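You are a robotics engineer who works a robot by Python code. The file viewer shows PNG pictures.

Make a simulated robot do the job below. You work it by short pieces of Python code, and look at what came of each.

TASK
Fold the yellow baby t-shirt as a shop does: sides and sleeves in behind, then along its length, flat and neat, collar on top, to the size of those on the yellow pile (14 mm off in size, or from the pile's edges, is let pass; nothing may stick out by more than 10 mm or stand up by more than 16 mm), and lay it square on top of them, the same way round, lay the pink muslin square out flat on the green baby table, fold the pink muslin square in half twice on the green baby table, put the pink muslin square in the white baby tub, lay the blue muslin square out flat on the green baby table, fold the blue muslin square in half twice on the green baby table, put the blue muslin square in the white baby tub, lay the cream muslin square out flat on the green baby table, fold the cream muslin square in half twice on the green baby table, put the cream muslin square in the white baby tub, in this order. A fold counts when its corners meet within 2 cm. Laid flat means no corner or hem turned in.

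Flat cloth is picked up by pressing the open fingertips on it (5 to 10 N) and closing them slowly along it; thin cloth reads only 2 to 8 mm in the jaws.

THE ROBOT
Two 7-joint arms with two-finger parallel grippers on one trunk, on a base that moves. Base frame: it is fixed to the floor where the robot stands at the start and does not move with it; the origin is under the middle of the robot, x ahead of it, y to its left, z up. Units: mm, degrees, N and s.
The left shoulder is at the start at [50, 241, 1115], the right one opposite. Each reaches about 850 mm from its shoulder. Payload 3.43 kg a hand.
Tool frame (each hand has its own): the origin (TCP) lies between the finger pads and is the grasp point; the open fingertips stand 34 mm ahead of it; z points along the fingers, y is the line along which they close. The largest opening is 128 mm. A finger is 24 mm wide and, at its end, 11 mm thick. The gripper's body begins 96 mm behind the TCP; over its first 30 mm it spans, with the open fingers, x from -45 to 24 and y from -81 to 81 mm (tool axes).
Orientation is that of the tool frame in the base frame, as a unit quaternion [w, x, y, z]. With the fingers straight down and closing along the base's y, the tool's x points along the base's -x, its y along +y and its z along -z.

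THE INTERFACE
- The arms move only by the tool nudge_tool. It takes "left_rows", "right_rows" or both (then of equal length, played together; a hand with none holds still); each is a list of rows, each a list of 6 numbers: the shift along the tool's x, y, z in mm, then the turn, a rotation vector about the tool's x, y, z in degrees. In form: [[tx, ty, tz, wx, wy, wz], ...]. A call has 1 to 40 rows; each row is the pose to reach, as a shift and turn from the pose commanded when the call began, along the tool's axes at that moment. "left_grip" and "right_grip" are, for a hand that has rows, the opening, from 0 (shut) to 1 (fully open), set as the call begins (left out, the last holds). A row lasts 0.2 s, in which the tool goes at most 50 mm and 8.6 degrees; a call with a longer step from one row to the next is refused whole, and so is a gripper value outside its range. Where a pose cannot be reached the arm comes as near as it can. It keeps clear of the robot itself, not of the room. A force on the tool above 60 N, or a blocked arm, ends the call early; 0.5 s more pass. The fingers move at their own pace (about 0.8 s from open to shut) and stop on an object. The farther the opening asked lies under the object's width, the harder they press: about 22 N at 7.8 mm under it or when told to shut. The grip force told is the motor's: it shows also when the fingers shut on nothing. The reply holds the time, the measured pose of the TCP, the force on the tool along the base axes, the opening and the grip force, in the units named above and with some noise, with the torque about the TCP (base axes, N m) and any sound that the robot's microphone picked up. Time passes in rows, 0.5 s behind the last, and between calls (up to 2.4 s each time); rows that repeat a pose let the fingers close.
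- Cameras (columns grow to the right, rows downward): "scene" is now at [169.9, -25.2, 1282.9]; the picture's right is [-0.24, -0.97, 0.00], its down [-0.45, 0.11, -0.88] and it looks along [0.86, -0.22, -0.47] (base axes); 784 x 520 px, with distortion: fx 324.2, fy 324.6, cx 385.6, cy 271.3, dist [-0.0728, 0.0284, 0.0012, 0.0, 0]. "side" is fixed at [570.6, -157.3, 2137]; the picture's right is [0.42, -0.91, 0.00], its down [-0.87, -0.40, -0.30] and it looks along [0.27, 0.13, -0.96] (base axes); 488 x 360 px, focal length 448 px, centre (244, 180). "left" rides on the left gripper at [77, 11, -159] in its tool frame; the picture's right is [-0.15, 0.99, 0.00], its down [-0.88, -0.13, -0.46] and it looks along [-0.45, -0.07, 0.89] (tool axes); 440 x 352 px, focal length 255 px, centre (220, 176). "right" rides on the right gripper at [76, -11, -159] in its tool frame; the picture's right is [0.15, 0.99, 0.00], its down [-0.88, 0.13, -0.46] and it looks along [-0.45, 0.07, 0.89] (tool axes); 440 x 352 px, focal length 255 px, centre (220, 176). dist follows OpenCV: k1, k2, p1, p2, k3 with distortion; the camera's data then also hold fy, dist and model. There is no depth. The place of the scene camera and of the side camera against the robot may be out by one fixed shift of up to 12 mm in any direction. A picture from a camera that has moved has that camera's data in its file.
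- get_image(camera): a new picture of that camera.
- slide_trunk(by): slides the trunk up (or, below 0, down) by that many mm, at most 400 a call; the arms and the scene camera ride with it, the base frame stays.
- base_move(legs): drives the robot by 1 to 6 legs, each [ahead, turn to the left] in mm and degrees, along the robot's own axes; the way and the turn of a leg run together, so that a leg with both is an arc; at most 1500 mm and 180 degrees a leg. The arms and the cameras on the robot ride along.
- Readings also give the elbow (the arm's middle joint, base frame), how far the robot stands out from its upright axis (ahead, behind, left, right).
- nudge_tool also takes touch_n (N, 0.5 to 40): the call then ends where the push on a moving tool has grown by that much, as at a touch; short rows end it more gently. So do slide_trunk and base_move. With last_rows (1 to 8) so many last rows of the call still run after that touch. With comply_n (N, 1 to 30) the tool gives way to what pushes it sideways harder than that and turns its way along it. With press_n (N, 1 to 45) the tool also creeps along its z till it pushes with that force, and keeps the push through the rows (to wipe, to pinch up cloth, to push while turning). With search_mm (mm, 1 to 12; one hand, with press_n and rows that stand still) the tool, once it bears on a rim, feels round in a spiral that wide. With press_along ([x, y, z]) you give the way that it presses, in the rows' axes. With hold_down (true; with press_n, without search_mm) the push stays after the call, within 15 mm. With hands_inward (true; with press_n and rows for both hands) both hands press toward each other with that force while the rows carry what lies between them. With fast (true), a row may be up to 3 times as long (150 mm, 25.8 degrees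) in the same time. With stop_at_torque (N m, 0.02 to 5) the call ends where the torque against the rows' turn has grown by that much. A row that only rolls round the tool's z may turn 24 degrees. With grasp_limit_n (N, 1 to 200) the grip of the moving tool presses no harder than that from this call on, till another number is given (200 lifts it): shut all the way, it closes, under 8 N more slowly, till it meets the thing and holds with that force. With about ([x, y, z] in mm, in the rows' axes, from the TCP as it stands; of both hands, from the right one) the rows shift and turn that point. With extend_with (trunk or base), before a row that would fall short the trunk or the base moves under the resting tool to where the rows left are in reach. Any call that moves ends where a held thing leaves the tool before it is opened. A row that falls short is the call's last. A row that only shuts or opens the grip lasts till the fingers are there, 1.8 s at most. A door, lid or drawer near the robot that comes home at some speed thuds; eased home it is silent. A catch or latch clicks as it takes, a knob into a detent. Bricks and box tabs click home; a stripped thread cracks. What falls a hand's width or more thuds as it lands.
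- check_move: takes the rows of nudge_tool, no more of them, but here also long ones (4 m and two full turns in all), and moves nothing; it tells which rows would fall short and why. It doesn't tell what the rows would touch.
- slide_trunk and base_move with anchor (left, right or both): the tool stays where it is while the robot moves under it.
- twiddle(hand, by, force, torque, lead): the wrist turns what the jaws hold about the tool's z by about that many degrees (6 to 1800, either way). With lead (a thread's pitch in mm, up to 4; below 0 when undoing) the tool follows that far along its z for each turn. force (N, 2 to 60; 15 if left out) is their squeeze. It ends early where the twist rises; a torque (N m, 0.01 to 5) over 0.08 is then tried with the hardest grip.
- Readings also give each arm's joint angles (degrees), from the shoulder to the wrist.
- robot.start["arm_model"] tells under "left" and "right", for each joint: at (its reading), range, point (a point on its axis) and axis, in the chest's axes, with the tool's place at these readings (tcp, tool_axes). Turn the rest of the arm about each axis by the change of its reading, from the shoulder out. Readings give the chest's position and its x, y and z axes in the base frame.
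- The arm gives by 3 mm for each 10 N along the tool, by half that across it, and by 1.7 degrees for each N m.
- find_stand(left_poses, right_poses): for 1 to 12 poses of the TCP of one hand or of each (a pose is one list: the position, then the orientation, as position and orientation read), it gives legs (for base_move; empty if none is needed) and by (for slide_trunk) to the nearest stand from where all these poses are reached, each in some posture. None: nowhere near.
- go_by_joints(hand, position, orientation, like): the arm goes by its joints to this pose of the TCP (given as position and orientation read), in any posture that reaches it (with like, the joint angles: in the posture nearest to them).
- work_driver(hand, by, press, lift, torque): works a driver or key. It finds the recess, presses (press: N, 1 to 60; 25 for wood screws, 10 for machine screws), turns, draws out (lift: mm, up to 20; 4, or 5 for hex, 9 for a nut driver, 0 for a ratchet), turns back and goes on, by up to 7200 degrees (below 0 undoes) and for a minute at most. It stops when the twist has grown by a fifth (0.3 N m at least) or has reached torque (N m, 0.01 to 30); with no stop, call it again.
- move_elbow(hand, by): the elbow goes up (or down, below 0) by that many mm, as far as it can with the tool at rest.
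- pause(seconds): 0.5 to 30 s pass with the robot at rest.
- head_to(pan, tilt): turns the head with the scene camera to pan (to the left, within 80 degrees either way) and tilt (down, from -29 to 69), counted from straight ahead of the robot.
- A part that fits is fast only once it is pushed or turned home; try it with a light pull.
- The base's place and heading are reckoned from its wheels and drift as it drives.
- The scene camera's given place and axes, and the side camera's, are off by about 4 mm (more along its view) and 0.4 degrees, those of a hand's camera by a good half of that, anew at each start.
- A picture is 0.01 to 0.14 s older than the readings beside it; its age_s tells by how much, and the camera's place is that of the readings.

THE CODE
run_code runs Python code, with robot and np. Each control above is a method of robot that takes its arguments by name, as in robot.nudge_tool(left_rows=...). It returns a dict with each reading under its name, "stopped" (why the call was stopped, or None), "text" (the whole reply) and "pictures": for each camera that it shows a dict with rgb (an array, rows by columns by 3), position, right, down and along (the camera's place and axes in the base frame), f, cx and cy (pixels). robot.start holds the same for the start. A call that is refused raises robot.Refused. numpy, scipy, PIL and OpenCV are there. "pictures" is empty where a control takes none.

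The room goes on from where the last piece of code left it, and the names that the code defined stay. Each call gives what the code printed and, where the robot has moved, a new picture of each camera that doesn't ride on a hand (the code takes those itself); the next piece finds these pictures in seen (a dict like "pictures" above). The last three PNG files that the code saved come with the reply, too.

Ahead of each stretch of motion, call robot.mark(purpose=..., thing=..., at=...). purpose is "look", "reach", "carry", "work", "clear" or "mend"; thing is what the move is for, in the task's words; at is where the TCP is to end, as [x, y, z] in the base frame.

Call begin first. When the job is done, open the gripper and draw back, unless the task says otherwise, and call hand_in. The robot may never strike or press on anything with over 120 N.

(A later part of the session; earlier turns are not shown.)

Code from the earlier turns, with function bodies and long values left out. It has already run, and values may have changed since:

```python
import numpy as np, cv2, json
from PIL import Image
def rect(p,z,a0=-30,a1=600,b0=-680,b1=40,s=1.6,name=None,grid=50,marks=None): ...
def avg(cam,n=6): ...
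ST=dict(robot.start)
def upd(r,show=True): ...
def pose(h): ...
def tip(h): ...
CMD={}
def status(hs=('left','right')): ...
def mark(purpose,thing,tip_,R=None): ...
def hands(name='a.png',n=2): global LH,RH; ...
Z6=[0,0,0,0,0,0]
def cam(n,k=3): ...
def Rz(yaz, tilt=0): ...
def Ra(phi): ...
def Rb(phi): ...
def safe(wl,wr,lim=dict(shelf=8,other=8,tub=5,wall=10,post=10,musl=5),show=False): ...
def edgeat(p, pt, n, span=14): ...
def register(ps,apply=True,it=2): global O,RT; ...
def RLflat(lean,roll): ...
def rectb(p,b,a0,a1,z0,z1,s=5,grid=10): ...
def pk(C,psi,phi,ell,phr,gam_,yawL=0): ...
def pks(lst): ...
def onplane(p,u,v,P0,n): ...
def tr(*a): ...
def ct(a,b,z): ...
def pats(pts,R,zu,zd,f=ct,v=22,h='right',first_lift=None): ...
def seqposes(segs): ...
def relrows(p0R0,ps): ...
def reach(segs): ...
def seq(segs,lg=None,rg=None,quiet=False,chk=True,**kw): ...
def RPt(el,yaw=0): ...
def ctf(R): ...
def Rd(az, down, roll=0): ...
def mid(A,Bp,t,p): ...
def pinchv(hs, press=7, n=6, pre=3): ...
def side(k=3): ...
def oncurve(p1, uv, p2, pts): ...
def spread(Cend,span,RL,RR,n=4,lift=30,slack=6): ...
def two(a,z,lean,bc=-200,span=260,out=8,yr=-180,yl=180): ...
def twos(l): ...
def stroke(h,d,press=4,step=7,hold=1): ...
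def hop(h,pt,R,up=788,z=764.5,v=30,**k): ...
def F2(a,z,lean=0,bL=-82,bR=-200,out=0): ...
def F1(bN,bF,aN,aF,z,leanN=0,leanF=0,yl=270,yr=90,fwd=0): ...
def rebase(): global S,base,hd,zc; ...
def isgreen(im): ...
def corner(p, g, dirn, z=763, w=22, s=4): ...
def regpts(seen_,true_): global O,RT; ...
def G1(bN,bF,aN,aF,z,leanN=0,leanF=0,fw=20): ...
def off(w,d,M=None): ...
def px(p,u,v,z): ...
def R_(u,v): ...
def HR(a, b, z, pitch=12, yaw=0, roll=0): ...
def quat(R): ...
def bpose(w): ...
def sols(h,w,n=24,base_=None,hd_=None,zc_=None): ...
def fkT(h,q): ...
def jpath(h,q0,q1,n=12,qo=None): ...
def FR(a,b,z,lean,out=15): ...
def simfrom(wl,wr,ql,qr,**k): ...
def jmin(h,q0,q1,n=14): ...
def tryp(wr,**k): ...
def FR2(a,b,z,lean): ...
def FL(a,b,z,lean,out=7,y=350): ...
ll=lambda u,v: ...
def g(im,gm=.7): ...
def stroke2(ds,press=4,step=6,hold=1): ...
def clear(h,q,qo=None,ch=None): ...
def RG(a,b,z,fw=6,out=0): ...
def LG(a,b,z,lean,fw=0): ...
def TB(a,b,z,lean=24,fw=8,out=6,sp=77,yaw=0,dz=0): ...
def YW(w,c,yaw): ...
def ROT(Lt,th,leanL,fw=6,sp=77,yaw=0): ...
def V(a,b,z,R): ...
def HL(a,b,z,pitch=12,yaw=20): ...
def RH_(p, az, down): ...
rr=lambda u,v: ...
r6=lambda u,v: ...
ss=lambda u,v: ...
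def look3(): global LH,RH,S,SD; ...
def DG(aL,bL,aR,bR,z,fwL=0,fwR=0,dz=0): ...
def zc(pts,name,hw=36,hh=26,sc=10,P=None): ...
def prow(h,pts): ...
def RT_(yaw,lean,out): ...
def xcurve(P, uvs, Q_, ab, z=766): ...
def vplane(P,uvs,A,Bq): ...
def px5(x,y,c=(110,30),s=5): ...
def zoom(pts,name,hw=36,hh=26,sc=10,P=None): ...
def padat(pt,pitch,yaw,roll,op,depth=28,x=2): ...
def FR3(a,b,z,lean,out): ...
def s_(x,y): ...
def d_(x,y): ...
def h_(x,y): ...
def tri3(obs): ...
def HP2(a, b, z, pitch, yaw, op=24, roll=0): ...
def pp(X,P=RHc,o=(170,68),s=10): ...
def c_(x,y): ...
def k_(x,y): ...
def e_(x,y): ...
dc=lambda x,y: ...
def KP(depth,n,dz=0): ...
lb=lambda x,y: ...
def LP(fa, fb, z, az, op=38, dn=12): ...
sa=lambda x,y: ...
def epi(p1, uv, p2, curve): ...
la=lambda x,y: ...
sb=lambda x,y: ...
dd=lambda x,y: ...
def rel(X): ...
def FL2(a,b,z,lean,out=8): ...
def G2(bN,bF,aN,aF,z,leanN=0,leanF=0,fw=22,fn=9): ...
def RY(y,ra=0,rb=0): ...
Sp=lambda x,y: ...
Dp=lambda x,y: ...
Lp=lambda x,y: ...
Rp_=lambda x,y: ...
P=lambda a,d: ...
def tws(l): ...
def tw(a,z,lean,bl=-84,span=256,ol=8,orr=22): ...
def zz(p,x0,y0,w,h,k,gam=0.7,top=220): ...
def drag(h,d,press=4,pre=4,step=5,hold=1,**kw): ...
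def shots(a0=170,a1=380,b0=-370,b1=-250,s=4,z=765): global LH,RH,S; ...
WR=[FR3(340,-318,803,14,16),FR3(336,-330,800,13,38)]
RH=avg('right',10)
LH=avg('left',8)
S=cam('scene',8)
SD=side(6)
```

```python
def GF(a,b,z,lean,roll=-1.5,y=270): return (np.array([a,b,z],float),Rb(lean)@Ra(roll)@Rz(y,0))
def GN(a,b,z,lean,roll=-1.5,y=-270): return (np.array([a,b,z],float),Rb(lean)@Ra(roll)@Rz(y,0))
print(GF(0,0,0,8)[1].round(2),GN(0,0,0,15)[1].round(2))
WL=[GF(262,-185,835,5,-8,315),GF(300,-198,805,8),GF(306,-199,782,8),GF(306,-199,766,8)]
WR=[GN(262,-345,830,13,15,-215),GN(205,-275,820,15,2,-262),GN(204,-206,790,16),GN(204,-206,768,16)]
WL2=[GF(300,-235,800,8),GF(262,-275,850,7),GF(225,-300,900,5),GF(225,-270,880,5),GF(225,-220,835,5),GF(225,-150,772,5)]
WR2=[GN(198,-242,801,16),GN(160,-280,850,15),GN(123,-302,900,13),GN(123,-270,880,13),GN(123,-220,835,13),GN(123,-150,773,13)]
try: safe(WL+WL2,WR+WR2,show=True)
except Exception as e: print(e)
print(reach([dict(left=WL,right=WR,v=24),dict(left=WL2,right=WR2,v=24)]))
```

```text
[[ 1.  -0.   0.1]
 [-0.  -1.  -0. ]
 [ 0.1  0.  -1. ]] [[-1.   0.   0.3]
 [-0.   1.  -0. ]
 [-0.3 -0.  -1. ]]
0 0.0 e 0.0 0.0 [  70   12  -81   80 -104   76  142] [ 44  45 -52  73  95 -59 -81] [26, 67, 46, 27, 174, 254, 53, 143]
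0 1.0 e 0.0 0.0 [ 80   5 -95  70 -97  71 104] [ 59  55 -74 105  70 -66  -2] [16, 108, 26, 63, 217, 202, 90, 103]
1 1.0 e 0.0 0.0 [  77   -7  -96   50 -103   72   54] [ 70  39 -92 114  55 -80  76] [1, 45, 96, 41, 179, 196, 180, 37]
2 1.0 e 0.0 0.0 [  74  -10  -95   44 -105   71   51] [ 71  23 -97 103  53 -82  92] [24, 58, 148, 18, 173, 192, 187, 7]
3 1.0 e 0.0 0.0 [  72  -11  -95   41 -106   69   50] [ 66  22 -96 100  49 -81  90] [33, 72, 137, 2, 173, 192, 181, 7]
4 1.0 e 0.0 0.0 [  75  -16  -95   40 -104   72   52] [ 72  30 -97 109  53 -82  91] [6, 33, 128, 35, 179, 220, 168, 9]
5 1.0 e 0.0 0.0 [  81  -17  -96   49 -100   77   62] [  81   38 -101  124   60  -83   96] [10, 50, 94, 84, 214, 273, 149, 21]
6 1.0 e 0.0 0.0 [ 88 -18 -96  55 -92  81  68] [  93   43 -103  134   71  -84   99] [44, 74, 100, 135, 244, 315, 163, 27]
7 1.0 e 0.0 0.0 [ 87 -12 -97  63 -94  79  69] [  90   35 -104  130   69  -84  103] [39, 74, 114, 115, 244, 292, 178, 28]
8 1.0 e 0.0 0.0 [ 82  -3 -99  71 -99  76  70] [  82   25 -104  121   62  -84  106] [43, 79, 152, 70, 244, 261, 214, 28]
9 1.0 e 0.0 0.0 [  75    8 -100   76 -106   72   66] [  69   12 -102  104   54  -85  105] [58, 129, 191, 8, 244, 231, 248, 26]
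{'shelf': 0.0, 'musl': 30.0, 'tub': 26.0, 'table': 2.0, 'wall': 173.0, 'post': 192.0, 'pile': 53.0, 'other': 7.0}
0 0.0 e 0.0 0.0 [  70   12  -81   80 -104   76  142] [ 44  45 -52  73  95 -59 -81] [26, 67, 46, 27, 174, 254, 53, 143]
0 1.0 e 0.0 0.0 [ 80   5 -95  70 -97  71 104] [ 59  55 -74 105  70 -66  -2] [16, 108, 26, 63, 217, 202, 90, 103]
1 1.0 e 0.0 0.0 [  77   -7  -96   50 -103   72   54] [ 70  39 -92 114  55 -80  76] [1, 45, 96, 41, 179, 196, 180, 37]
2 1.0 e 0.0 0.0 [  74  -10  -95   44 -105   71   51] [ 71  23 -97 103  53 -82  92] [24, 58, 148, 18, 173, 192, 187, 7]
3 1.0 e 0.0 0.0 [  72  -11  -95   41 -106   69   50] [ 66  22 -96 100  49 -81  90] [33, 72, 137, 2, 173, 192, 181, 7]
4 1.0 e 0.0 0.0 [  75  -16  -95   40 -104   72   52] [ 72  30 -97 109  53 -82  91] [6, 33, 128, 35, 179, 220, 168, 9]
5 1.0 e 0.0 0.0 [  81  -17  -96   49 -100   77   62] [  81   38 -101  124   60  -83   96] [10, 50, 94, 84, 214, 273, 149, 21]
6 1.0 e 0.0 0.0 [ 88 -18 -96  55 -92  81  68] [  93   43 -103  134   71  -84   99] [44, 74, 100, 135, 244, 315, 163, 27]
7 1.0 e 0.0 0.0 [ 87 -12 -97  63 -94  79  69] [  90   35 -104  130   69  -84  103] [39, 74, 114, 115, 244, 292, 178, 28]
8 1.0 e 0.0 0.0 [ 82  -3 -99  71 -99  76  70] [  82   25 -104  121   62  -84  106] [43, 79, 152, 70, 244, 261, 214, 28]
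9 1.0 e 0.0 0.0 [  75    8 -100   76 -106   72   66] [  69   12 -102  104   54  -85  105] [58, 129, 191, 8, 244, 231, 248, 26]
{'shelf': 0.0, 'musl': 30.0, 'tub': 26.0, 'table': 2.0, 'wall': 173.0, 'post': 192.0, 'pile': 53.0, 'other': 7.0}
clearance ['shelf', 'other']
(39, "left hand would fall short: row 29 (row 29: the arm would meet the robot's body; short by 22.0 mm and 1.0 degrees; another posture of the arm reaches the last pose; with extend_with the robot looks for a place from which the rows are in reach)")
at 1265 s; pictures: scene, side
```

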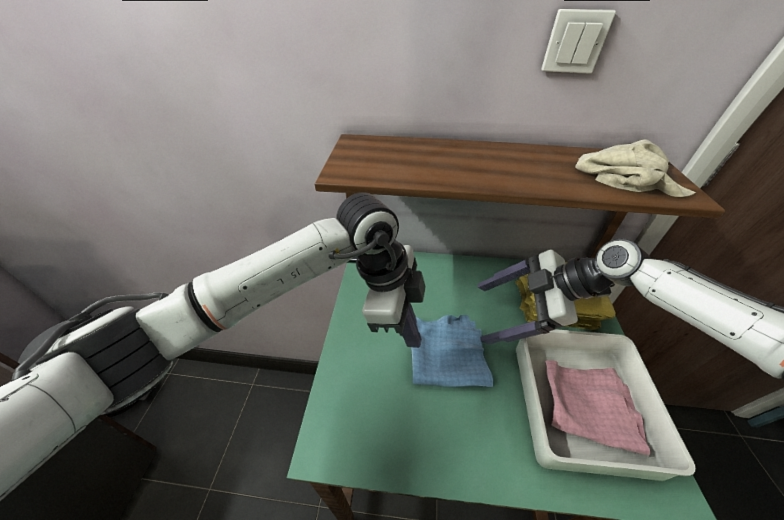

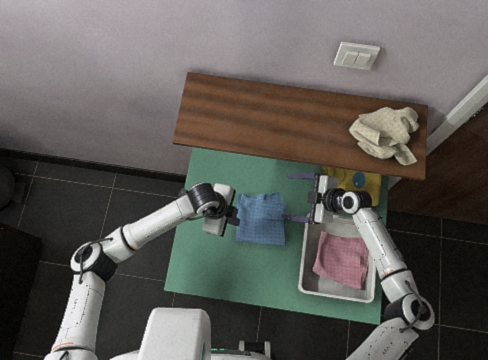

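```python
WL=[GF(245,-180,825,5,-8,315),GF(280,-196,795,9),GF(305,-199,780,9),GF(306,-199,766,9)]
WR=[GN(262,-342,835,13,13,-215),GN(185,-275,820,17,2,-262),GN(200,-206,788,19),GN(202,-206,768.5,19)]
WL2=[GF(290,-222,790,9),GF(250,-245,840,7,-6),GF(222,-255,898,5,-12),GF(222,-228,880,5,-12),GF(222,-180,835,5,-12),GF(222,-112,773,5,-12)]
WR2=[GN(186,-229,791,19),GN(146,-250,840,17,-6),GN(118,-256,898,13,-12),GN(118,-228,880,13,-12),GN(118,-180,835,13,-12),GN(118,-112,774,13,-12)]
try: safe(WL+WL2,WR+WR2,show=True)
except Exception as e: print(e)
print(reach([dict(left=WL,right=WR,v=24),dict(left=WL2,right=WR2,v=24)]))
```

```text
0 0.0 e 0.0 0.0 [  70   12  -81   80 -104   76  142] [ 44  45 -52  73  95 -59 -81] [26, 67, 46, 27, 174, 254, 53, 143]
0 1.0 e 0.0 0.0 [  79    7  -96   75 -100   71  108] [ 63  54 -76 106  69 -68   1] [33, 105, 30, 59, 234, 216, 93, 94]
1 1.0 e 0.0 0.0 [  76   -4  -98   59 -106   72   61] [ 71  40 -94 119  52 -80  81] [11, 63, 96, 31, 203, 214, 194, 37]
2 1.0 e 0.0 0.0 [  74   -9  -96   46 -106   70   53] [ 69  23 -98 105  48 -83  95] [25, 60, 145, 16, 178, 195, 187, 19]
3 1.0 e 0.0 0.0 [  72  -10  -96   44 -107   69   51] [ 65  23 -96 103  44 -83  93] [37, 71, 136, 2, 177, 194, 181, 18]
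4 1.0 e 0.0 0.0 [  75  -10  -96   49 -106   71   57] [ 69  27 -98 111  47 -84  96] [15, 49, 128, 25, 193, 221, 175, 25]
5 1.0 e 0.0 0.0 [  81   -5  -96   65 -100   73   66] [  85   26 -107  121   61  -86  107] [24, 62, 123, 72, 226, 252, 180, 37]
6 1.0 e 0.0 0.0 [ 88   1 -95  77 -92  71  70] [ 102   19 -111  122   82  -85  110] [42, 78, 137, 129, 247, 266, 199, 30]
7 1.0 e 0.0 0.0 [ 85   5 -96  80 -94  70  69] [  98   14 -111  117   80  -85  111] [42, 86, 154, 111, 247, 251, 215, 29]
8 1.0 e 0.0 0.0 [ 79  13 -96  84 -99  68  66] [  88    6 -110  106   74  -87  111] [45, 123, 193, 66, 247, 232, 251, 27]
9 1.0 e 0.0 0.0 [  70   22  -94   85 -105   65   58] [  72   -5 -105   87   63  -91  105] [59, 192, 234, 5, 247, 222, 308, 19]
{'shelf': 6.0, 'musl': 47.0, 'tub': 30.0, 'table': 2.0, 'wall': 174.0, 'post': 194.0, 'pile': 53.0, 'other': 18.0}
0 0.0 e 0.0 0.0 [  70   12  -81   80 -104   76  142] [ 44  45 -52  73  95 -59 -81] [26, 67, 46, 27, 174, 254, 53, 143]
0 1.0 e 0.0 0.0 [  79    7  -96   75 -100   71  108] [ 63  54 -76 106  69 -68   1] [33, 105, 30, 59, 234, 216, 93, 94]
1 1.0 e 0.0 0.0 [  76   -4  -98   59 -106   72   61] [ 71  40 -94 119  52 -80  81] [11, 63, 96, 31, 203, 214, 194, 37]
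2 1.0 e 0.0 0.0 [  74   -9  -96   46 -106   70   53] [ 69  23 -98 105  48 -83  95] [25, 60, 145, 16, 178, 195, 187, 19]
3 1.0 e 0.0 0.0 [  72  -10  -96   44 -107   69   51] [ 65  23 -96 103  44 -83  93] [37, 71, 136, 2, 177, 194, 181, 18]
4 1.0 e 0.0 0.0 [  75  -10  -96   49 -106   71   57] [ 69  27 -98 111  47 -84  96] [15, 49, 128, 25, 193, 221, 175, 25]
5 1.0 e 0.0 0.0 [  81   -5  -96   65 -100   73   66] [  85   26 -107  121   61  -86  107] [24, 62, 123, 72, 226, 252, 180, 37]
6 1.0 e 0.0 0.0 [ 88   1 -95  77 -92  71  70] [ 102   19 -111  122   82  -85  110] [42, 78, 137, 129, 247, 266, 199, 30]
7 1.0 e 0.0 0.0 [ 85   5 -96  80 -94  70  69] [  98   14 -111  117   80  -85  111] [42, 86, 154, 111, 247, 251, 215, 29]
8 1.0 e 0.0 0.0 [ 79  13 -96  84 -99  68  66] [  88    6 -110  106   74  -87  111] [45, 123, 193, 66, 247, 232, 251, 27]
9 1.0 e 0.0 0.0 [  70   22  -94   85 -105   65   58] [  72   -5 -105   87   63  -91  105] [59, 192, 234, 5, 247, 222, 308, 19]
{'shelf': 6.0, 'musl': 47.0, 'tub': 30.0, 'table': 2.0, 'wall': 174.0, 'post': 194.0, 'pile': 53.0, 'other': 18.0}
clearance ['shelf']
(38, 'every row is in reach')
at 1265 s; pictures: scene, side
```

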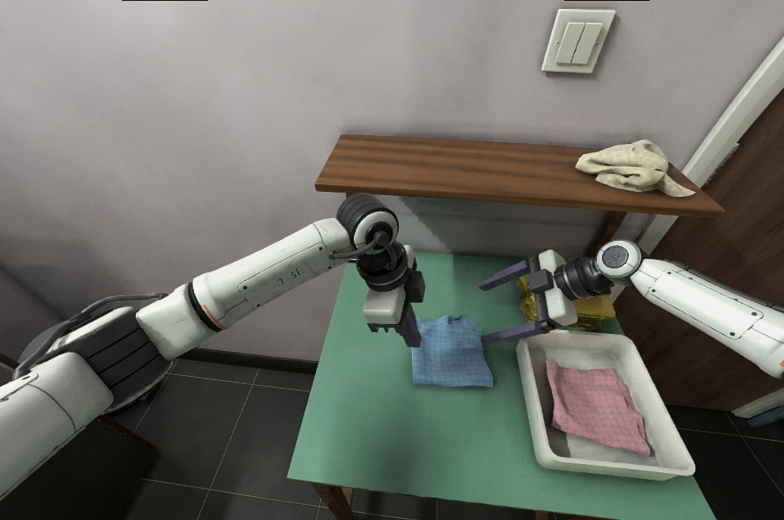

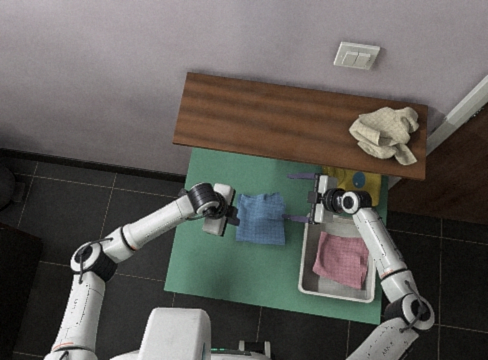

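```python
WL=[GF(238,-180,822,9,-8,315),GF(274,-196,793,11),GF(305,-199,782,9.5)]
WR=[GN(255,-342,835,14,13,-215),GN(178,-275,820,18,2,-262),GN(200,-206,788,19)]
WL2=[GF(284,-222,786,10),GF(240,-245,835,9,-6),GF(222,-255,898,5,-12),GF(222,-228,880,5,-12),GF(222,-180,835,5,-12),GF(222,-112,773,5,-12)]
WR2=[GN(180,-229,787,19),GN(136,-250,835,17,-6),GN(118,-256,898,13,-12),GN(118,-228,880,13,-12),GN(118,-180,835,13,-12),GN(118,-112,774,13,-12)]
safe(WL+[GF(306,-199,766,9)]+WL2,WR+[GN(202,-206,768.5,19)]+WR2)
mark('mend','blue muslin square',(202,-206,768),WR[-1][1])
seq([dict(left=WL,right=WR,v=24)],lg=42,rg=42)
hands('a.png'); shots(160,380,-360,-150,2.8,766)
```

```text
{'shelf': 16.0, 'musl': 58.0, 'tub': 30.0, 'table': 2.0, 'wall': 174.0, 'post': 194.0, 'pile': 53.0, 'other': 18.0}
t 1268.8 rows 19
left tip [ 304.4 -199.1  782.3] z [0.16, -0.02, -0.99] w 41.6 gf 0.2 F [ 0.1 -0.   1.1] q [69.0, -9.0, -85.0, 47.0, -117.0, 75.0, 52.0] el [  58.   22. 1100.]
right tip [ 199.9 -205.4  787.5] z [0.33, -0.02, -0.94] w 41.6 gf 0.1 F [-0.2 -0.2 -1.9] q [52.0, 22.0, -78.0, 105.0, 36.0, -94.0, 83.0] el [  63. -495. 1029.]
at 1269 s; pictures: scene, side, a.png, b.png
```

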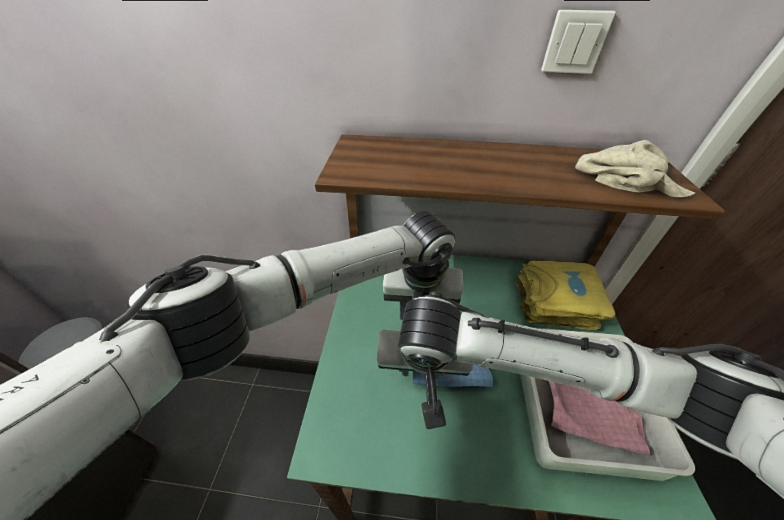

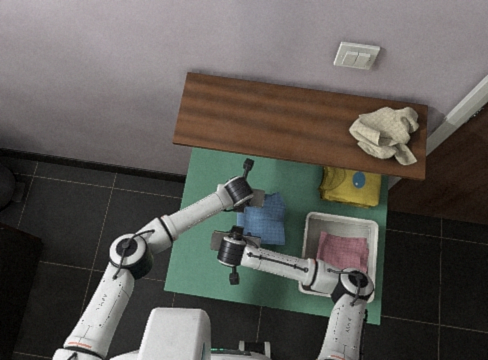

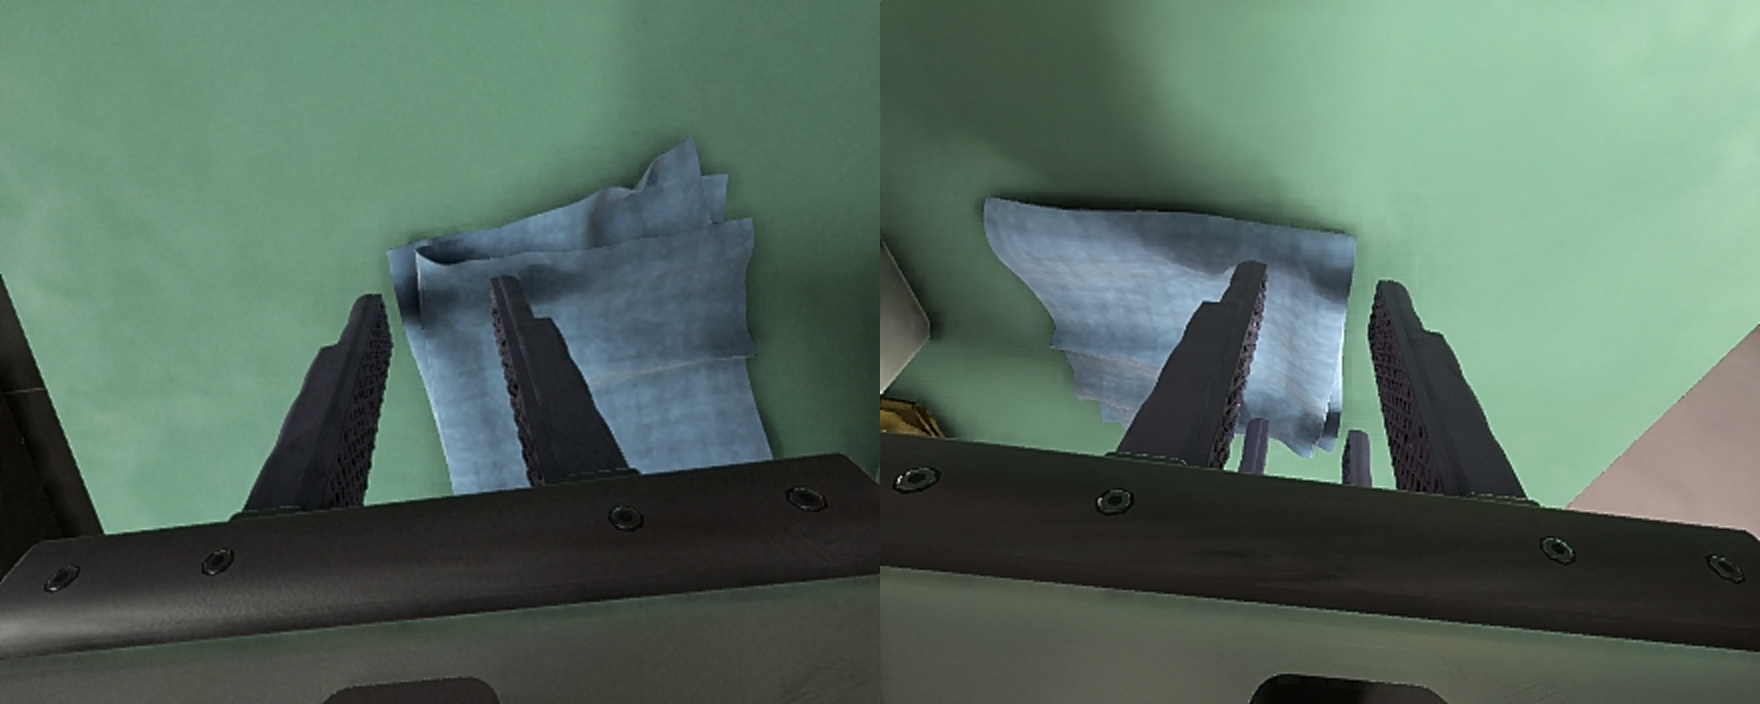

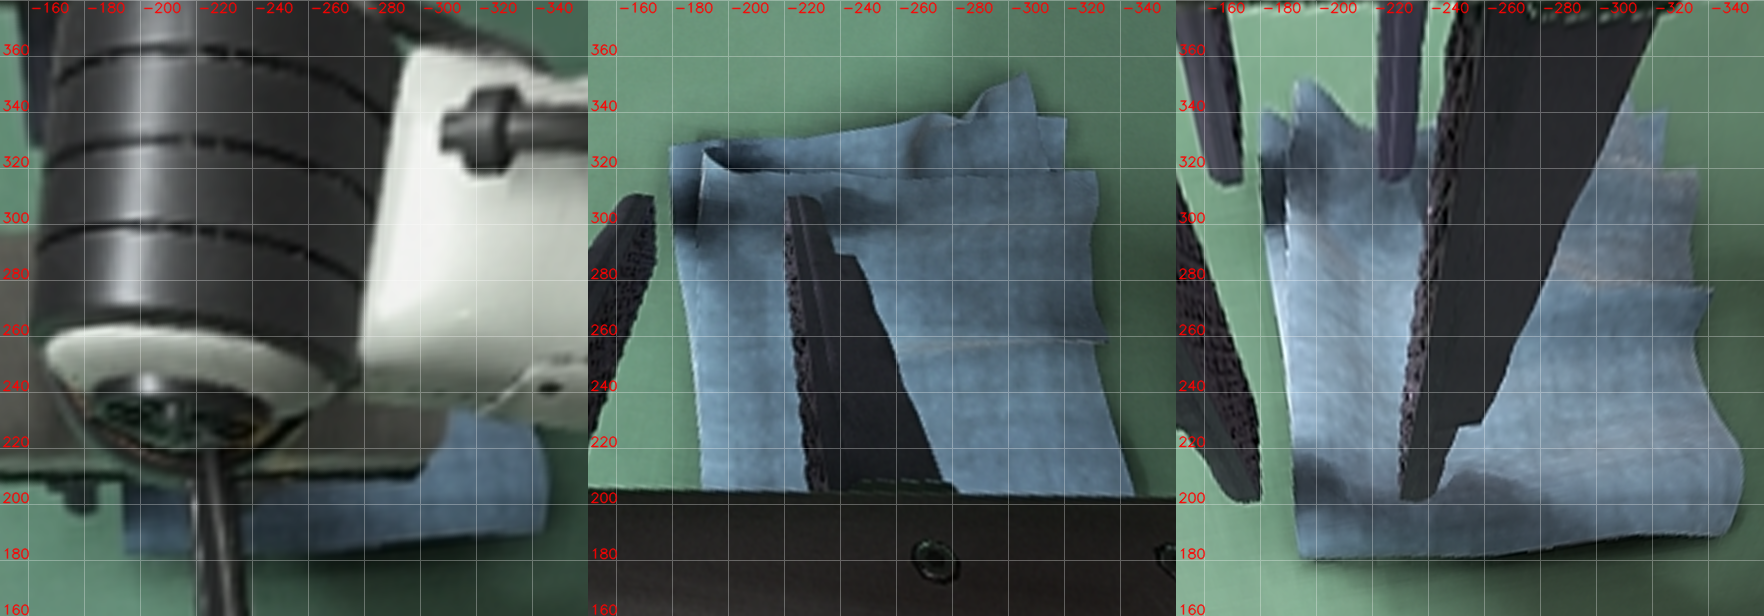

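```python
def scoop3(dirs,w_from,press=7,steps=None,lagfix=1.5,end=3):
    # close in steps, shifting the hand so that the pinning finger stays put
    ws=steps or list(np.linspace(w_from,13,int(np.ceil((w_from-13)/7.5))+1)[1:])+[0]
    w=w_from
    for i,wn in enumerate(ws):
        d=(w-max(wn,end))/2+(lagfix if i==0 else 0); a={}
        for h,v in dirs.items():
            p,R=pose(h); s=R.T@(np.array(v,float)*d)
            a[h+'_rows']=[[float(x) for x in s]+[0,0,0]]*(1 if wn>0 else 3); a[h+'_grip']=float(wn/128); CMD[h]=None
        upd(robot.nudge_tool(**a,press_n=press)); w=wn
        print(round(ST['t'],1),[(tip(h).round(1).tolist(),round(ST[h+'_opening'],1) if h+'_opening' in ST else None) for h in dirs])
    status(dirs.keys())
print([k for k in ST if k.startswith('left')])
seq([dict(left=[GF(306,-197,767,9)],right=[GN(202,-206,769,19)],v=8)],quiet=True)
upd(robot.nudge_tool(left_rows=[Z6]*4,right_rows=[Z6]*4,press_n=7)); CMD['left']=CMD['right']=None; status()
hands('a.png')
```

```text
['left_position', 'left_orientation', 'left_ft_force', 'left_ft_torque', 'left_width', 'left_grip_force', 'left_joint angles', 'left_elbow', "left joints allow a turn about the tool's z of", 'left_mean force', 'left hand out of reach, approached as far as the arm can']
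left tip [ 305.7 -197.2  763.6] z [0.15, -0.02, -0.99] w 41.4 gf 0.2 F [-0.3  0.4  5.6] q [67.0, -10.0, -86.0, 42.0, -117.0, 72.0, 49.0] el [  54.   13. 1093.]
right tip [ 203.7 -204.8  765.1] z [0.33, -0.03, -0.94] w 41.6 gf 0.2 F [-3.4 -1.3  9. ] q [50.0, 22.0, -79.0, 102.0, 34.0, -91.0, 82.0] el [  59. -493. 1022.]
at 1271 s; pictures: scene, side, a.png
```

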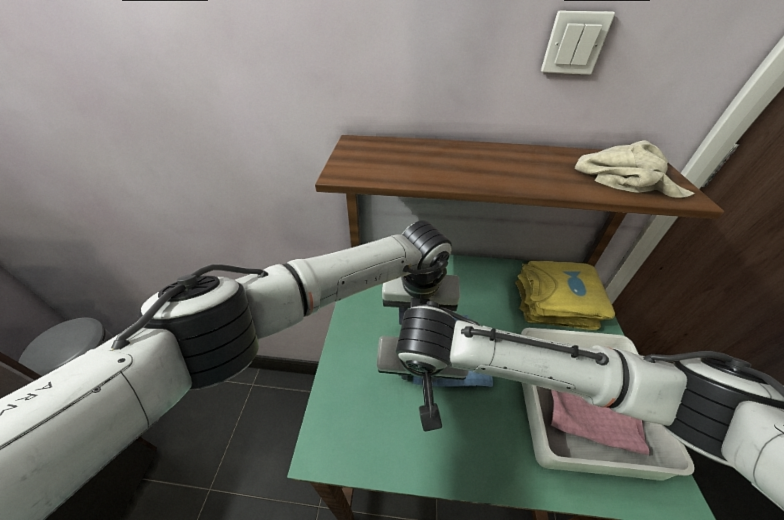

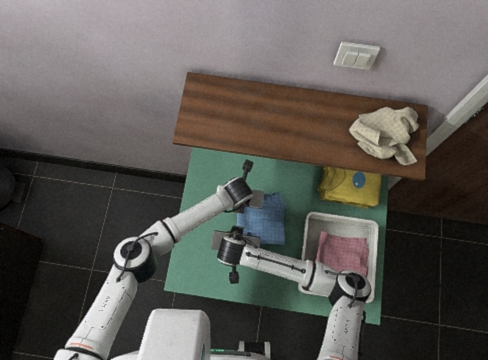

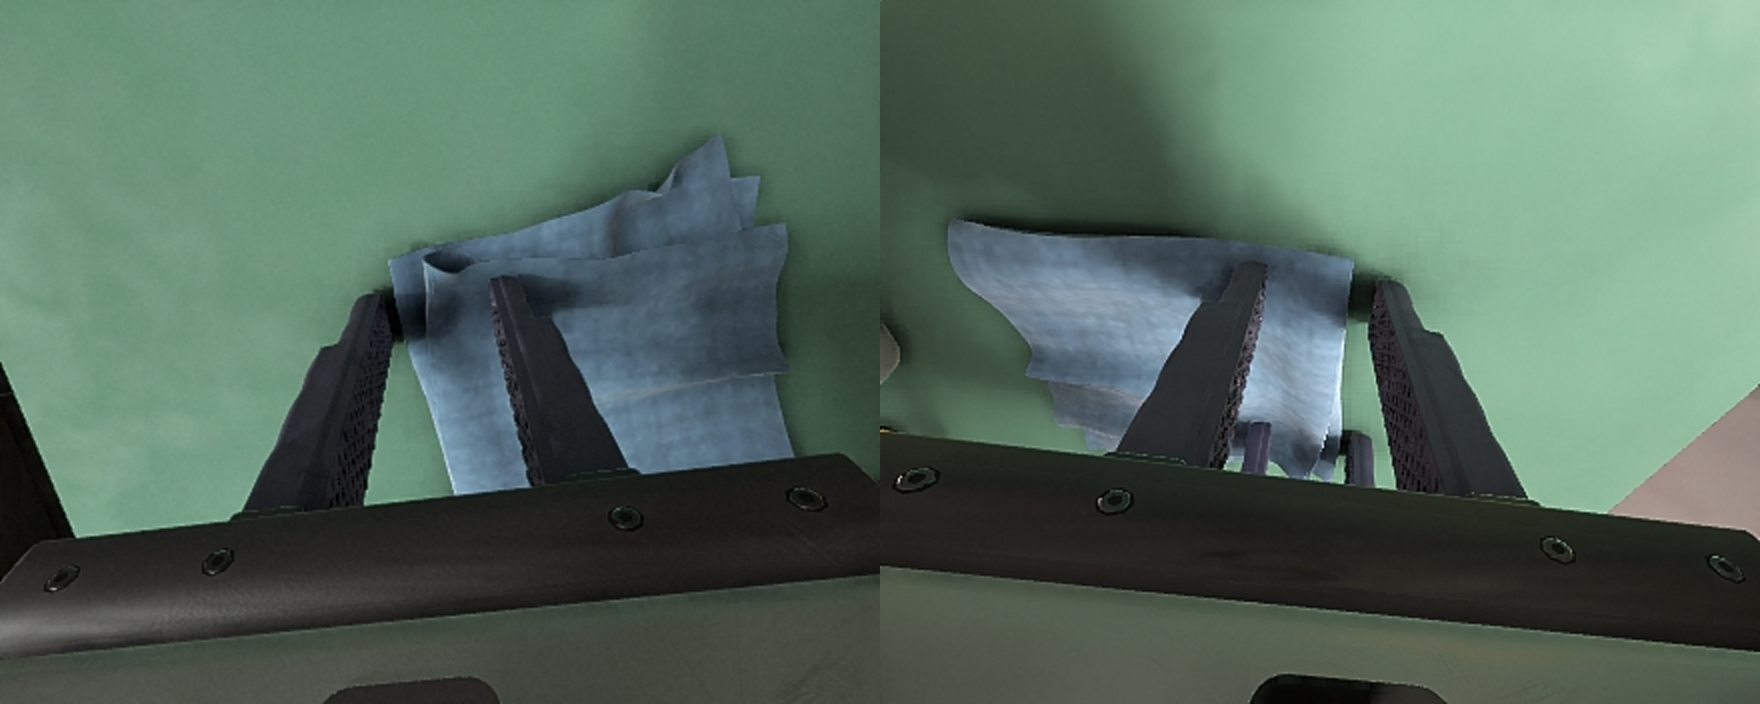

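```python
def scoop3(dirs,w_from,press=7,steps=None,lagfix=1.5,end=4):
    ws=steps or list(np.linspace(w_from,13,int(np.ceil((w_from-13)/7.5))+1)[1:])+[0]
    w=w_from
    for i,wn in enumerate(ws):
        d=(w-max(wn,end))/2+(lagfix if i==0 else 0); a={}
        for h,v in dirs.items():
            p,R=pose(h); s=R.T@(np.array(v,float)*d)
            a[h+'_rows']=[[float(x) for x in s]+[0,0,0]]*(1 if wn>0 else 3); a[h+'_grip']=float(wn/128); CMD[h]=None
        upd(robot.nudge_tool(**a,press_n=press)); w=wn
        print(round(ST['t'],1),round(wn,1),[(tip(h).round(1).tolist(),ST[h+'_width']) for h in dirs])
    status(dirs.keys())
scoop3({'left':(0,-1,0),'right':(0,-1,0)},42)
hands('a.png')
```

```text
1272.1 34.8 [([305.7, -202.3, 763.8], 34.2), ([203.9, -209.1, 765.4], 34.8)]
1272.8 27.5 [([306.2, -205.8, 763.6], 26.4), ([203.9, -212.5, 765.4], 27.8)]
1273.6 20.2 [([306.3, -207.8, 763.7], 18.6), ([204.1, -216.8, 765.5], 18.6)]
STOPPED: stopped in row 1 (left hand): the held thing left the tool; the commanded pose is now the measured one
1275.2 13.0 [([306.7, -211.4, 763.9], 12.0), ([204.7, -217.3, 766.3], 12.2)]
1276.0 0 [([306.6, -214.2, 763.9], 3.6), ([205.9, -220.5, 766.3], 5.0)]
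left tip [ 306.6 -214.2  763.9] z [0.15, -0.01, -0.99] w 3.6 gf 3.5 F [-2.4  2.5  5.8] q [68.0, -16.0, -86.0, 35.0, -117.0, 72.0, 47.0] el [  50.  -14. 1097.]
right tip [ 205.9 -220.5  766.3] z [0.34, -0.01, -0.94] w 5.0 gf 6.4 F [-0.9  1.6  7.3] q [50.0, 26.0, -79.0, 105.0, 33.0, -89.0, 81.0] el [  53. -513. 1023.]
at 1276 s; pictures: scene, side, a.png
```

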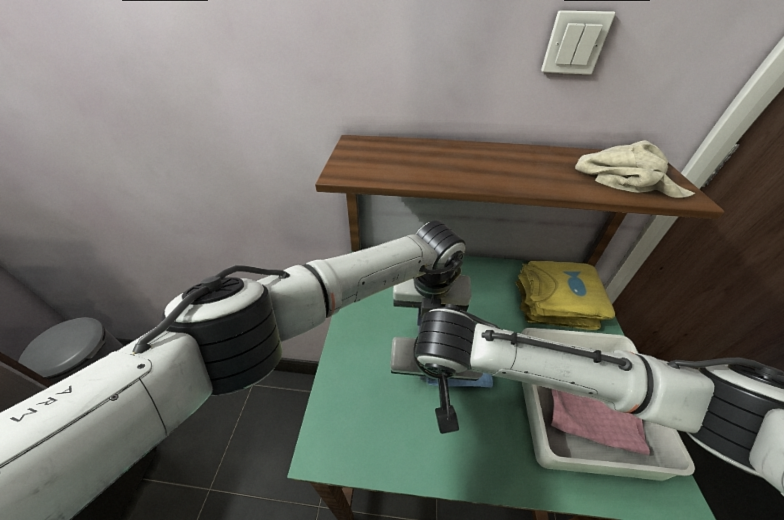

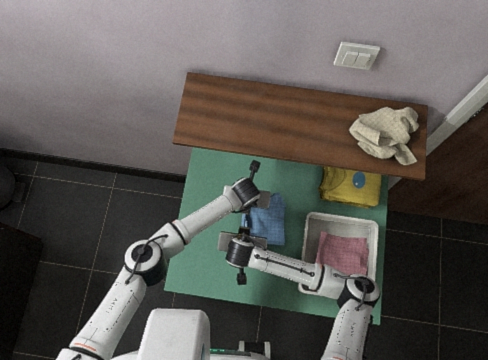

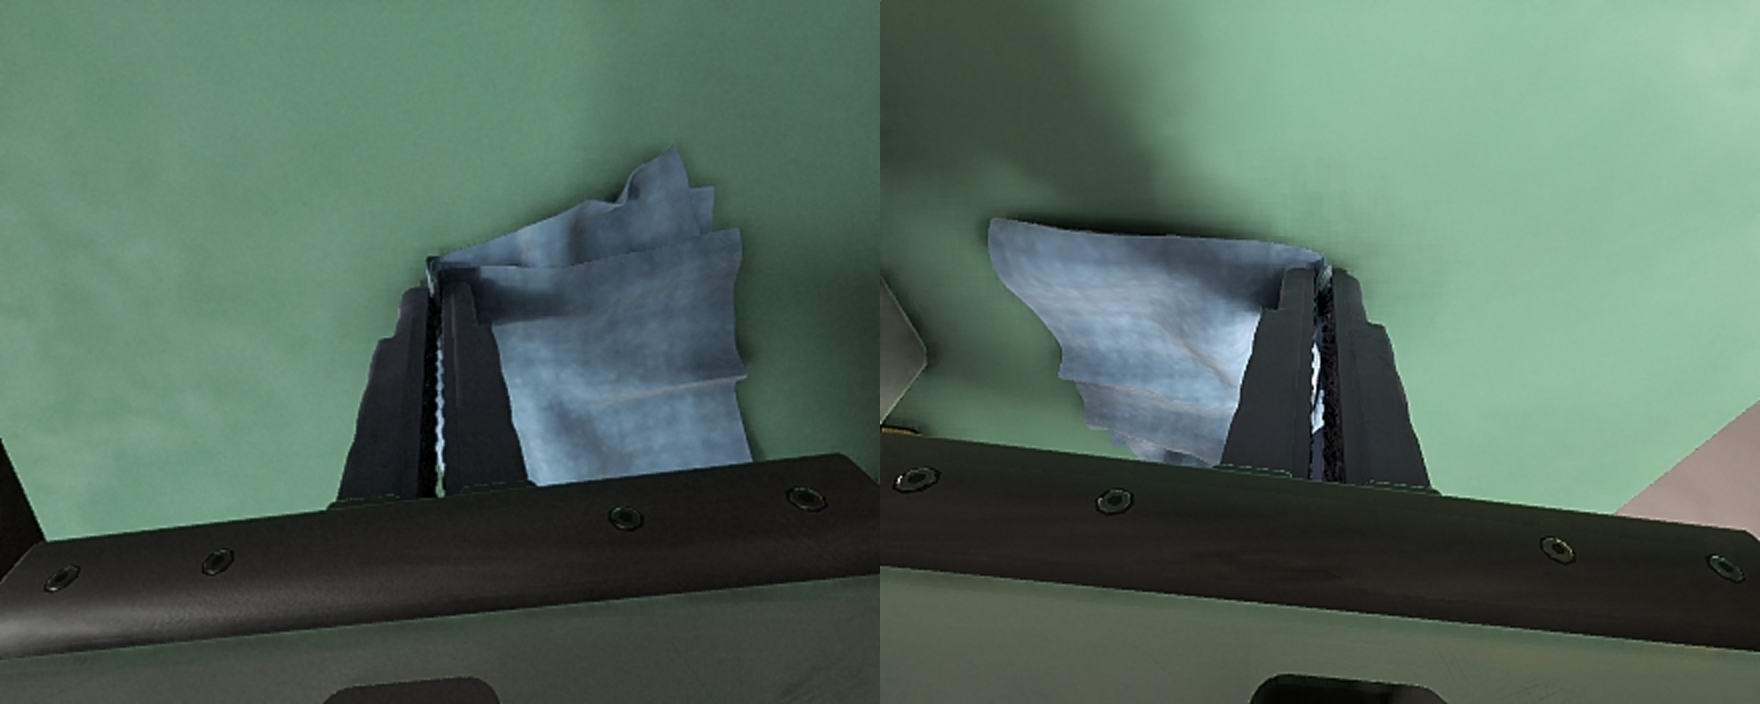

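```python
CMD['left']=CMD['right']=None
WL2=[GF(304,-216,770,9),GF(284,-228,790,10),GF(262,-240,812,10,-3)]
WR2=[GN(203,-222,772,19),GN(183,-234,791,19),GN(161,-245,812,18,-3)]
safe(WL2,WR2)
seq([dict(left=WL2,right=WR2,v=12)])
hands('a.png')
```

```text
{'shelf': 14.0, 'musl': 54.0, 'tub': 118.0, 'table': 0.0, 'wall': 175.0, 'post': 205.0, 'pile': 164.0, 'other': 14.0}
t 1278.3 rows 9
left tip [ 262.3 -242.1  811.9] z [0.18, -0.06, -0.98] w 3.4 gf 3.2 F [-0.1  0.4  2.8] q [70.0, -7.0, -86.0, 62.0, -119.0, 79.0, 63.0] el [  60.   31. 1103.]
right tip [ 161.7 -247.1  811. ] z [0.3, -0.06, -0.95] w 4.0 gf 3.8 F [ 0.8 -0.4 -1.3] q [50.0, 28.0, -76.0, 117.0, 38.0, -102.0, 85.0] el [  52. -527. 1032.]
at 1278 s; pictures: scene, side, a.png
```

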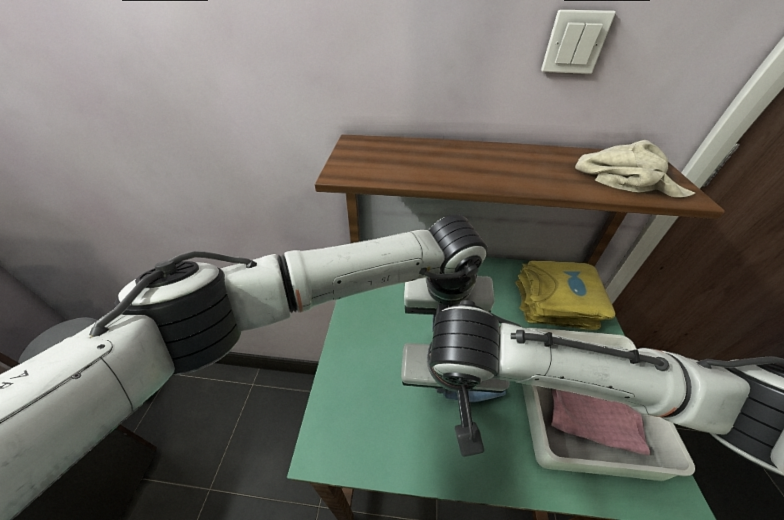

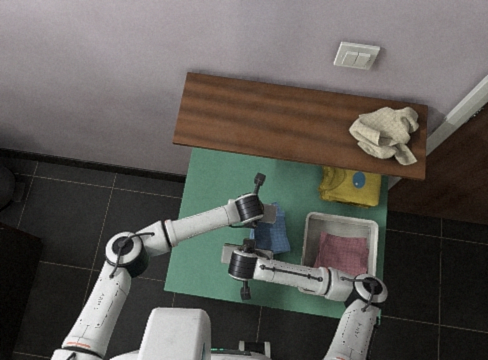

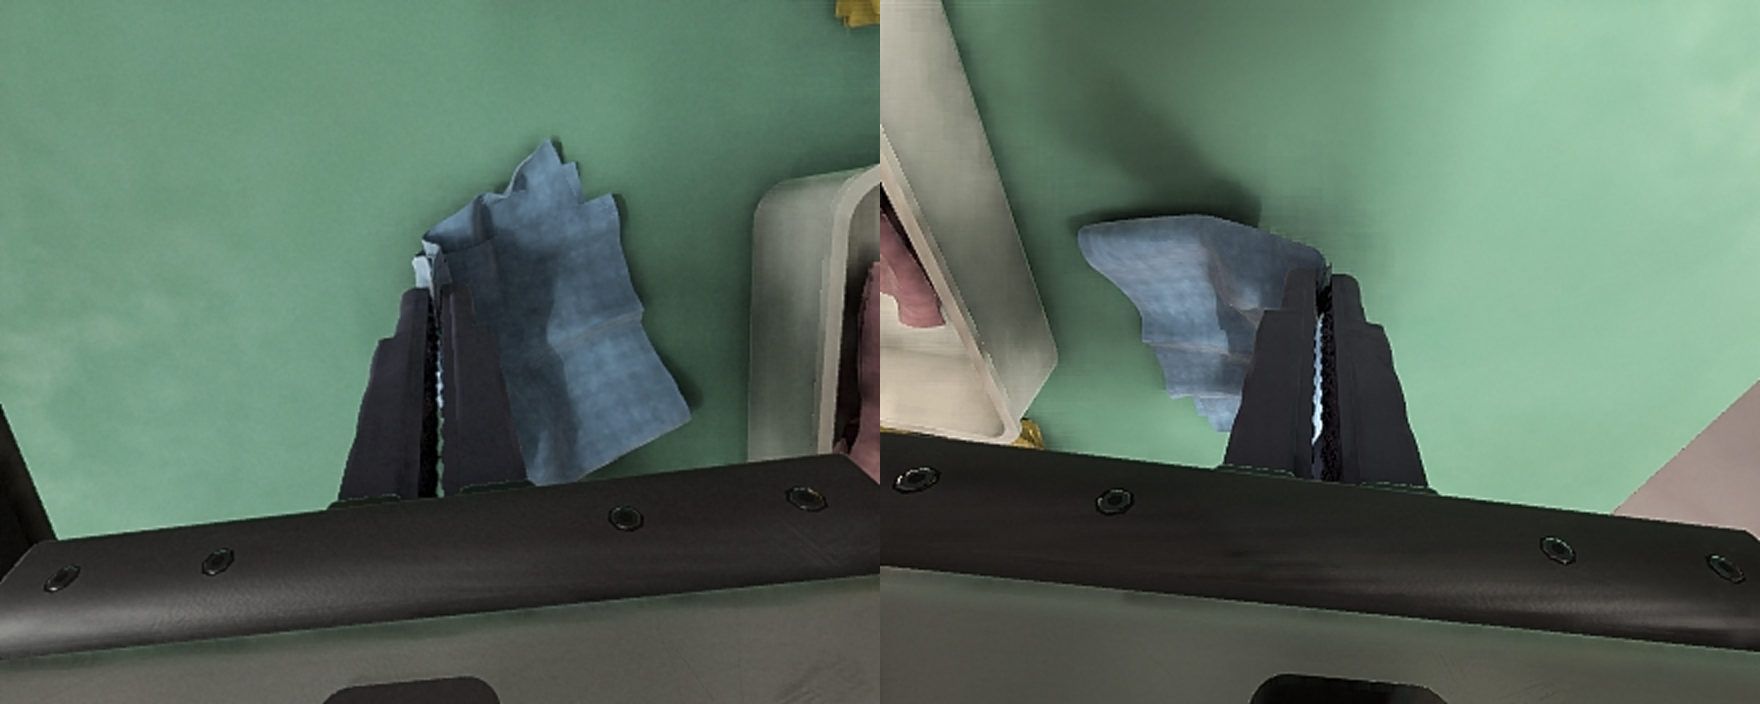

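```python
WL2=[GF(236,-250,850,8,-7),GF(222,-254,902,5,-10)]
WR2=[GN(135,-253,850,16,-7),GN(120,-254,902,13,-10)]
safe(WL2,WR2)
seq([dict(left=WL2,right=WR2,v=18,hold=2)])
hands('a.png'); S=cam('scene',3)
Image.fromarray(zz(S,390,290,140,170,6,gam=0.8)).save('b.png')
```

```text
{'shelf': 28.0, 'musl': 65.0, 'tub': 121.0, 'table': 44.0, 'wall': 225.0, 'post': 255.0, 'pile': 178.0, 'other': 22.0}
t 1280.7 rows 10
left tip [ 222.1 -255.5  901.8] z [0.09, -0.18, -0.98] w 3.4 gf 2.4 F [-0.8 -0.5  2.6] q [74.0, -2.0, -77.0, 76.0, -109.0, 87.0, 68.0] el [  69.   62. 1128.]
right tip [ 120.1 -254.1  901.8] z [0.22, -0.17, -0.96] w 4.0 gf 3.8 F [-0.1 -0.5 -1.6] q [76.0, 25.0, -86.0, 124.0, 67.0, -108.0, 102.0] el [ 111. -504. 1137.]
at 1282 s; pictures: scene, side, a.png, b.png
```

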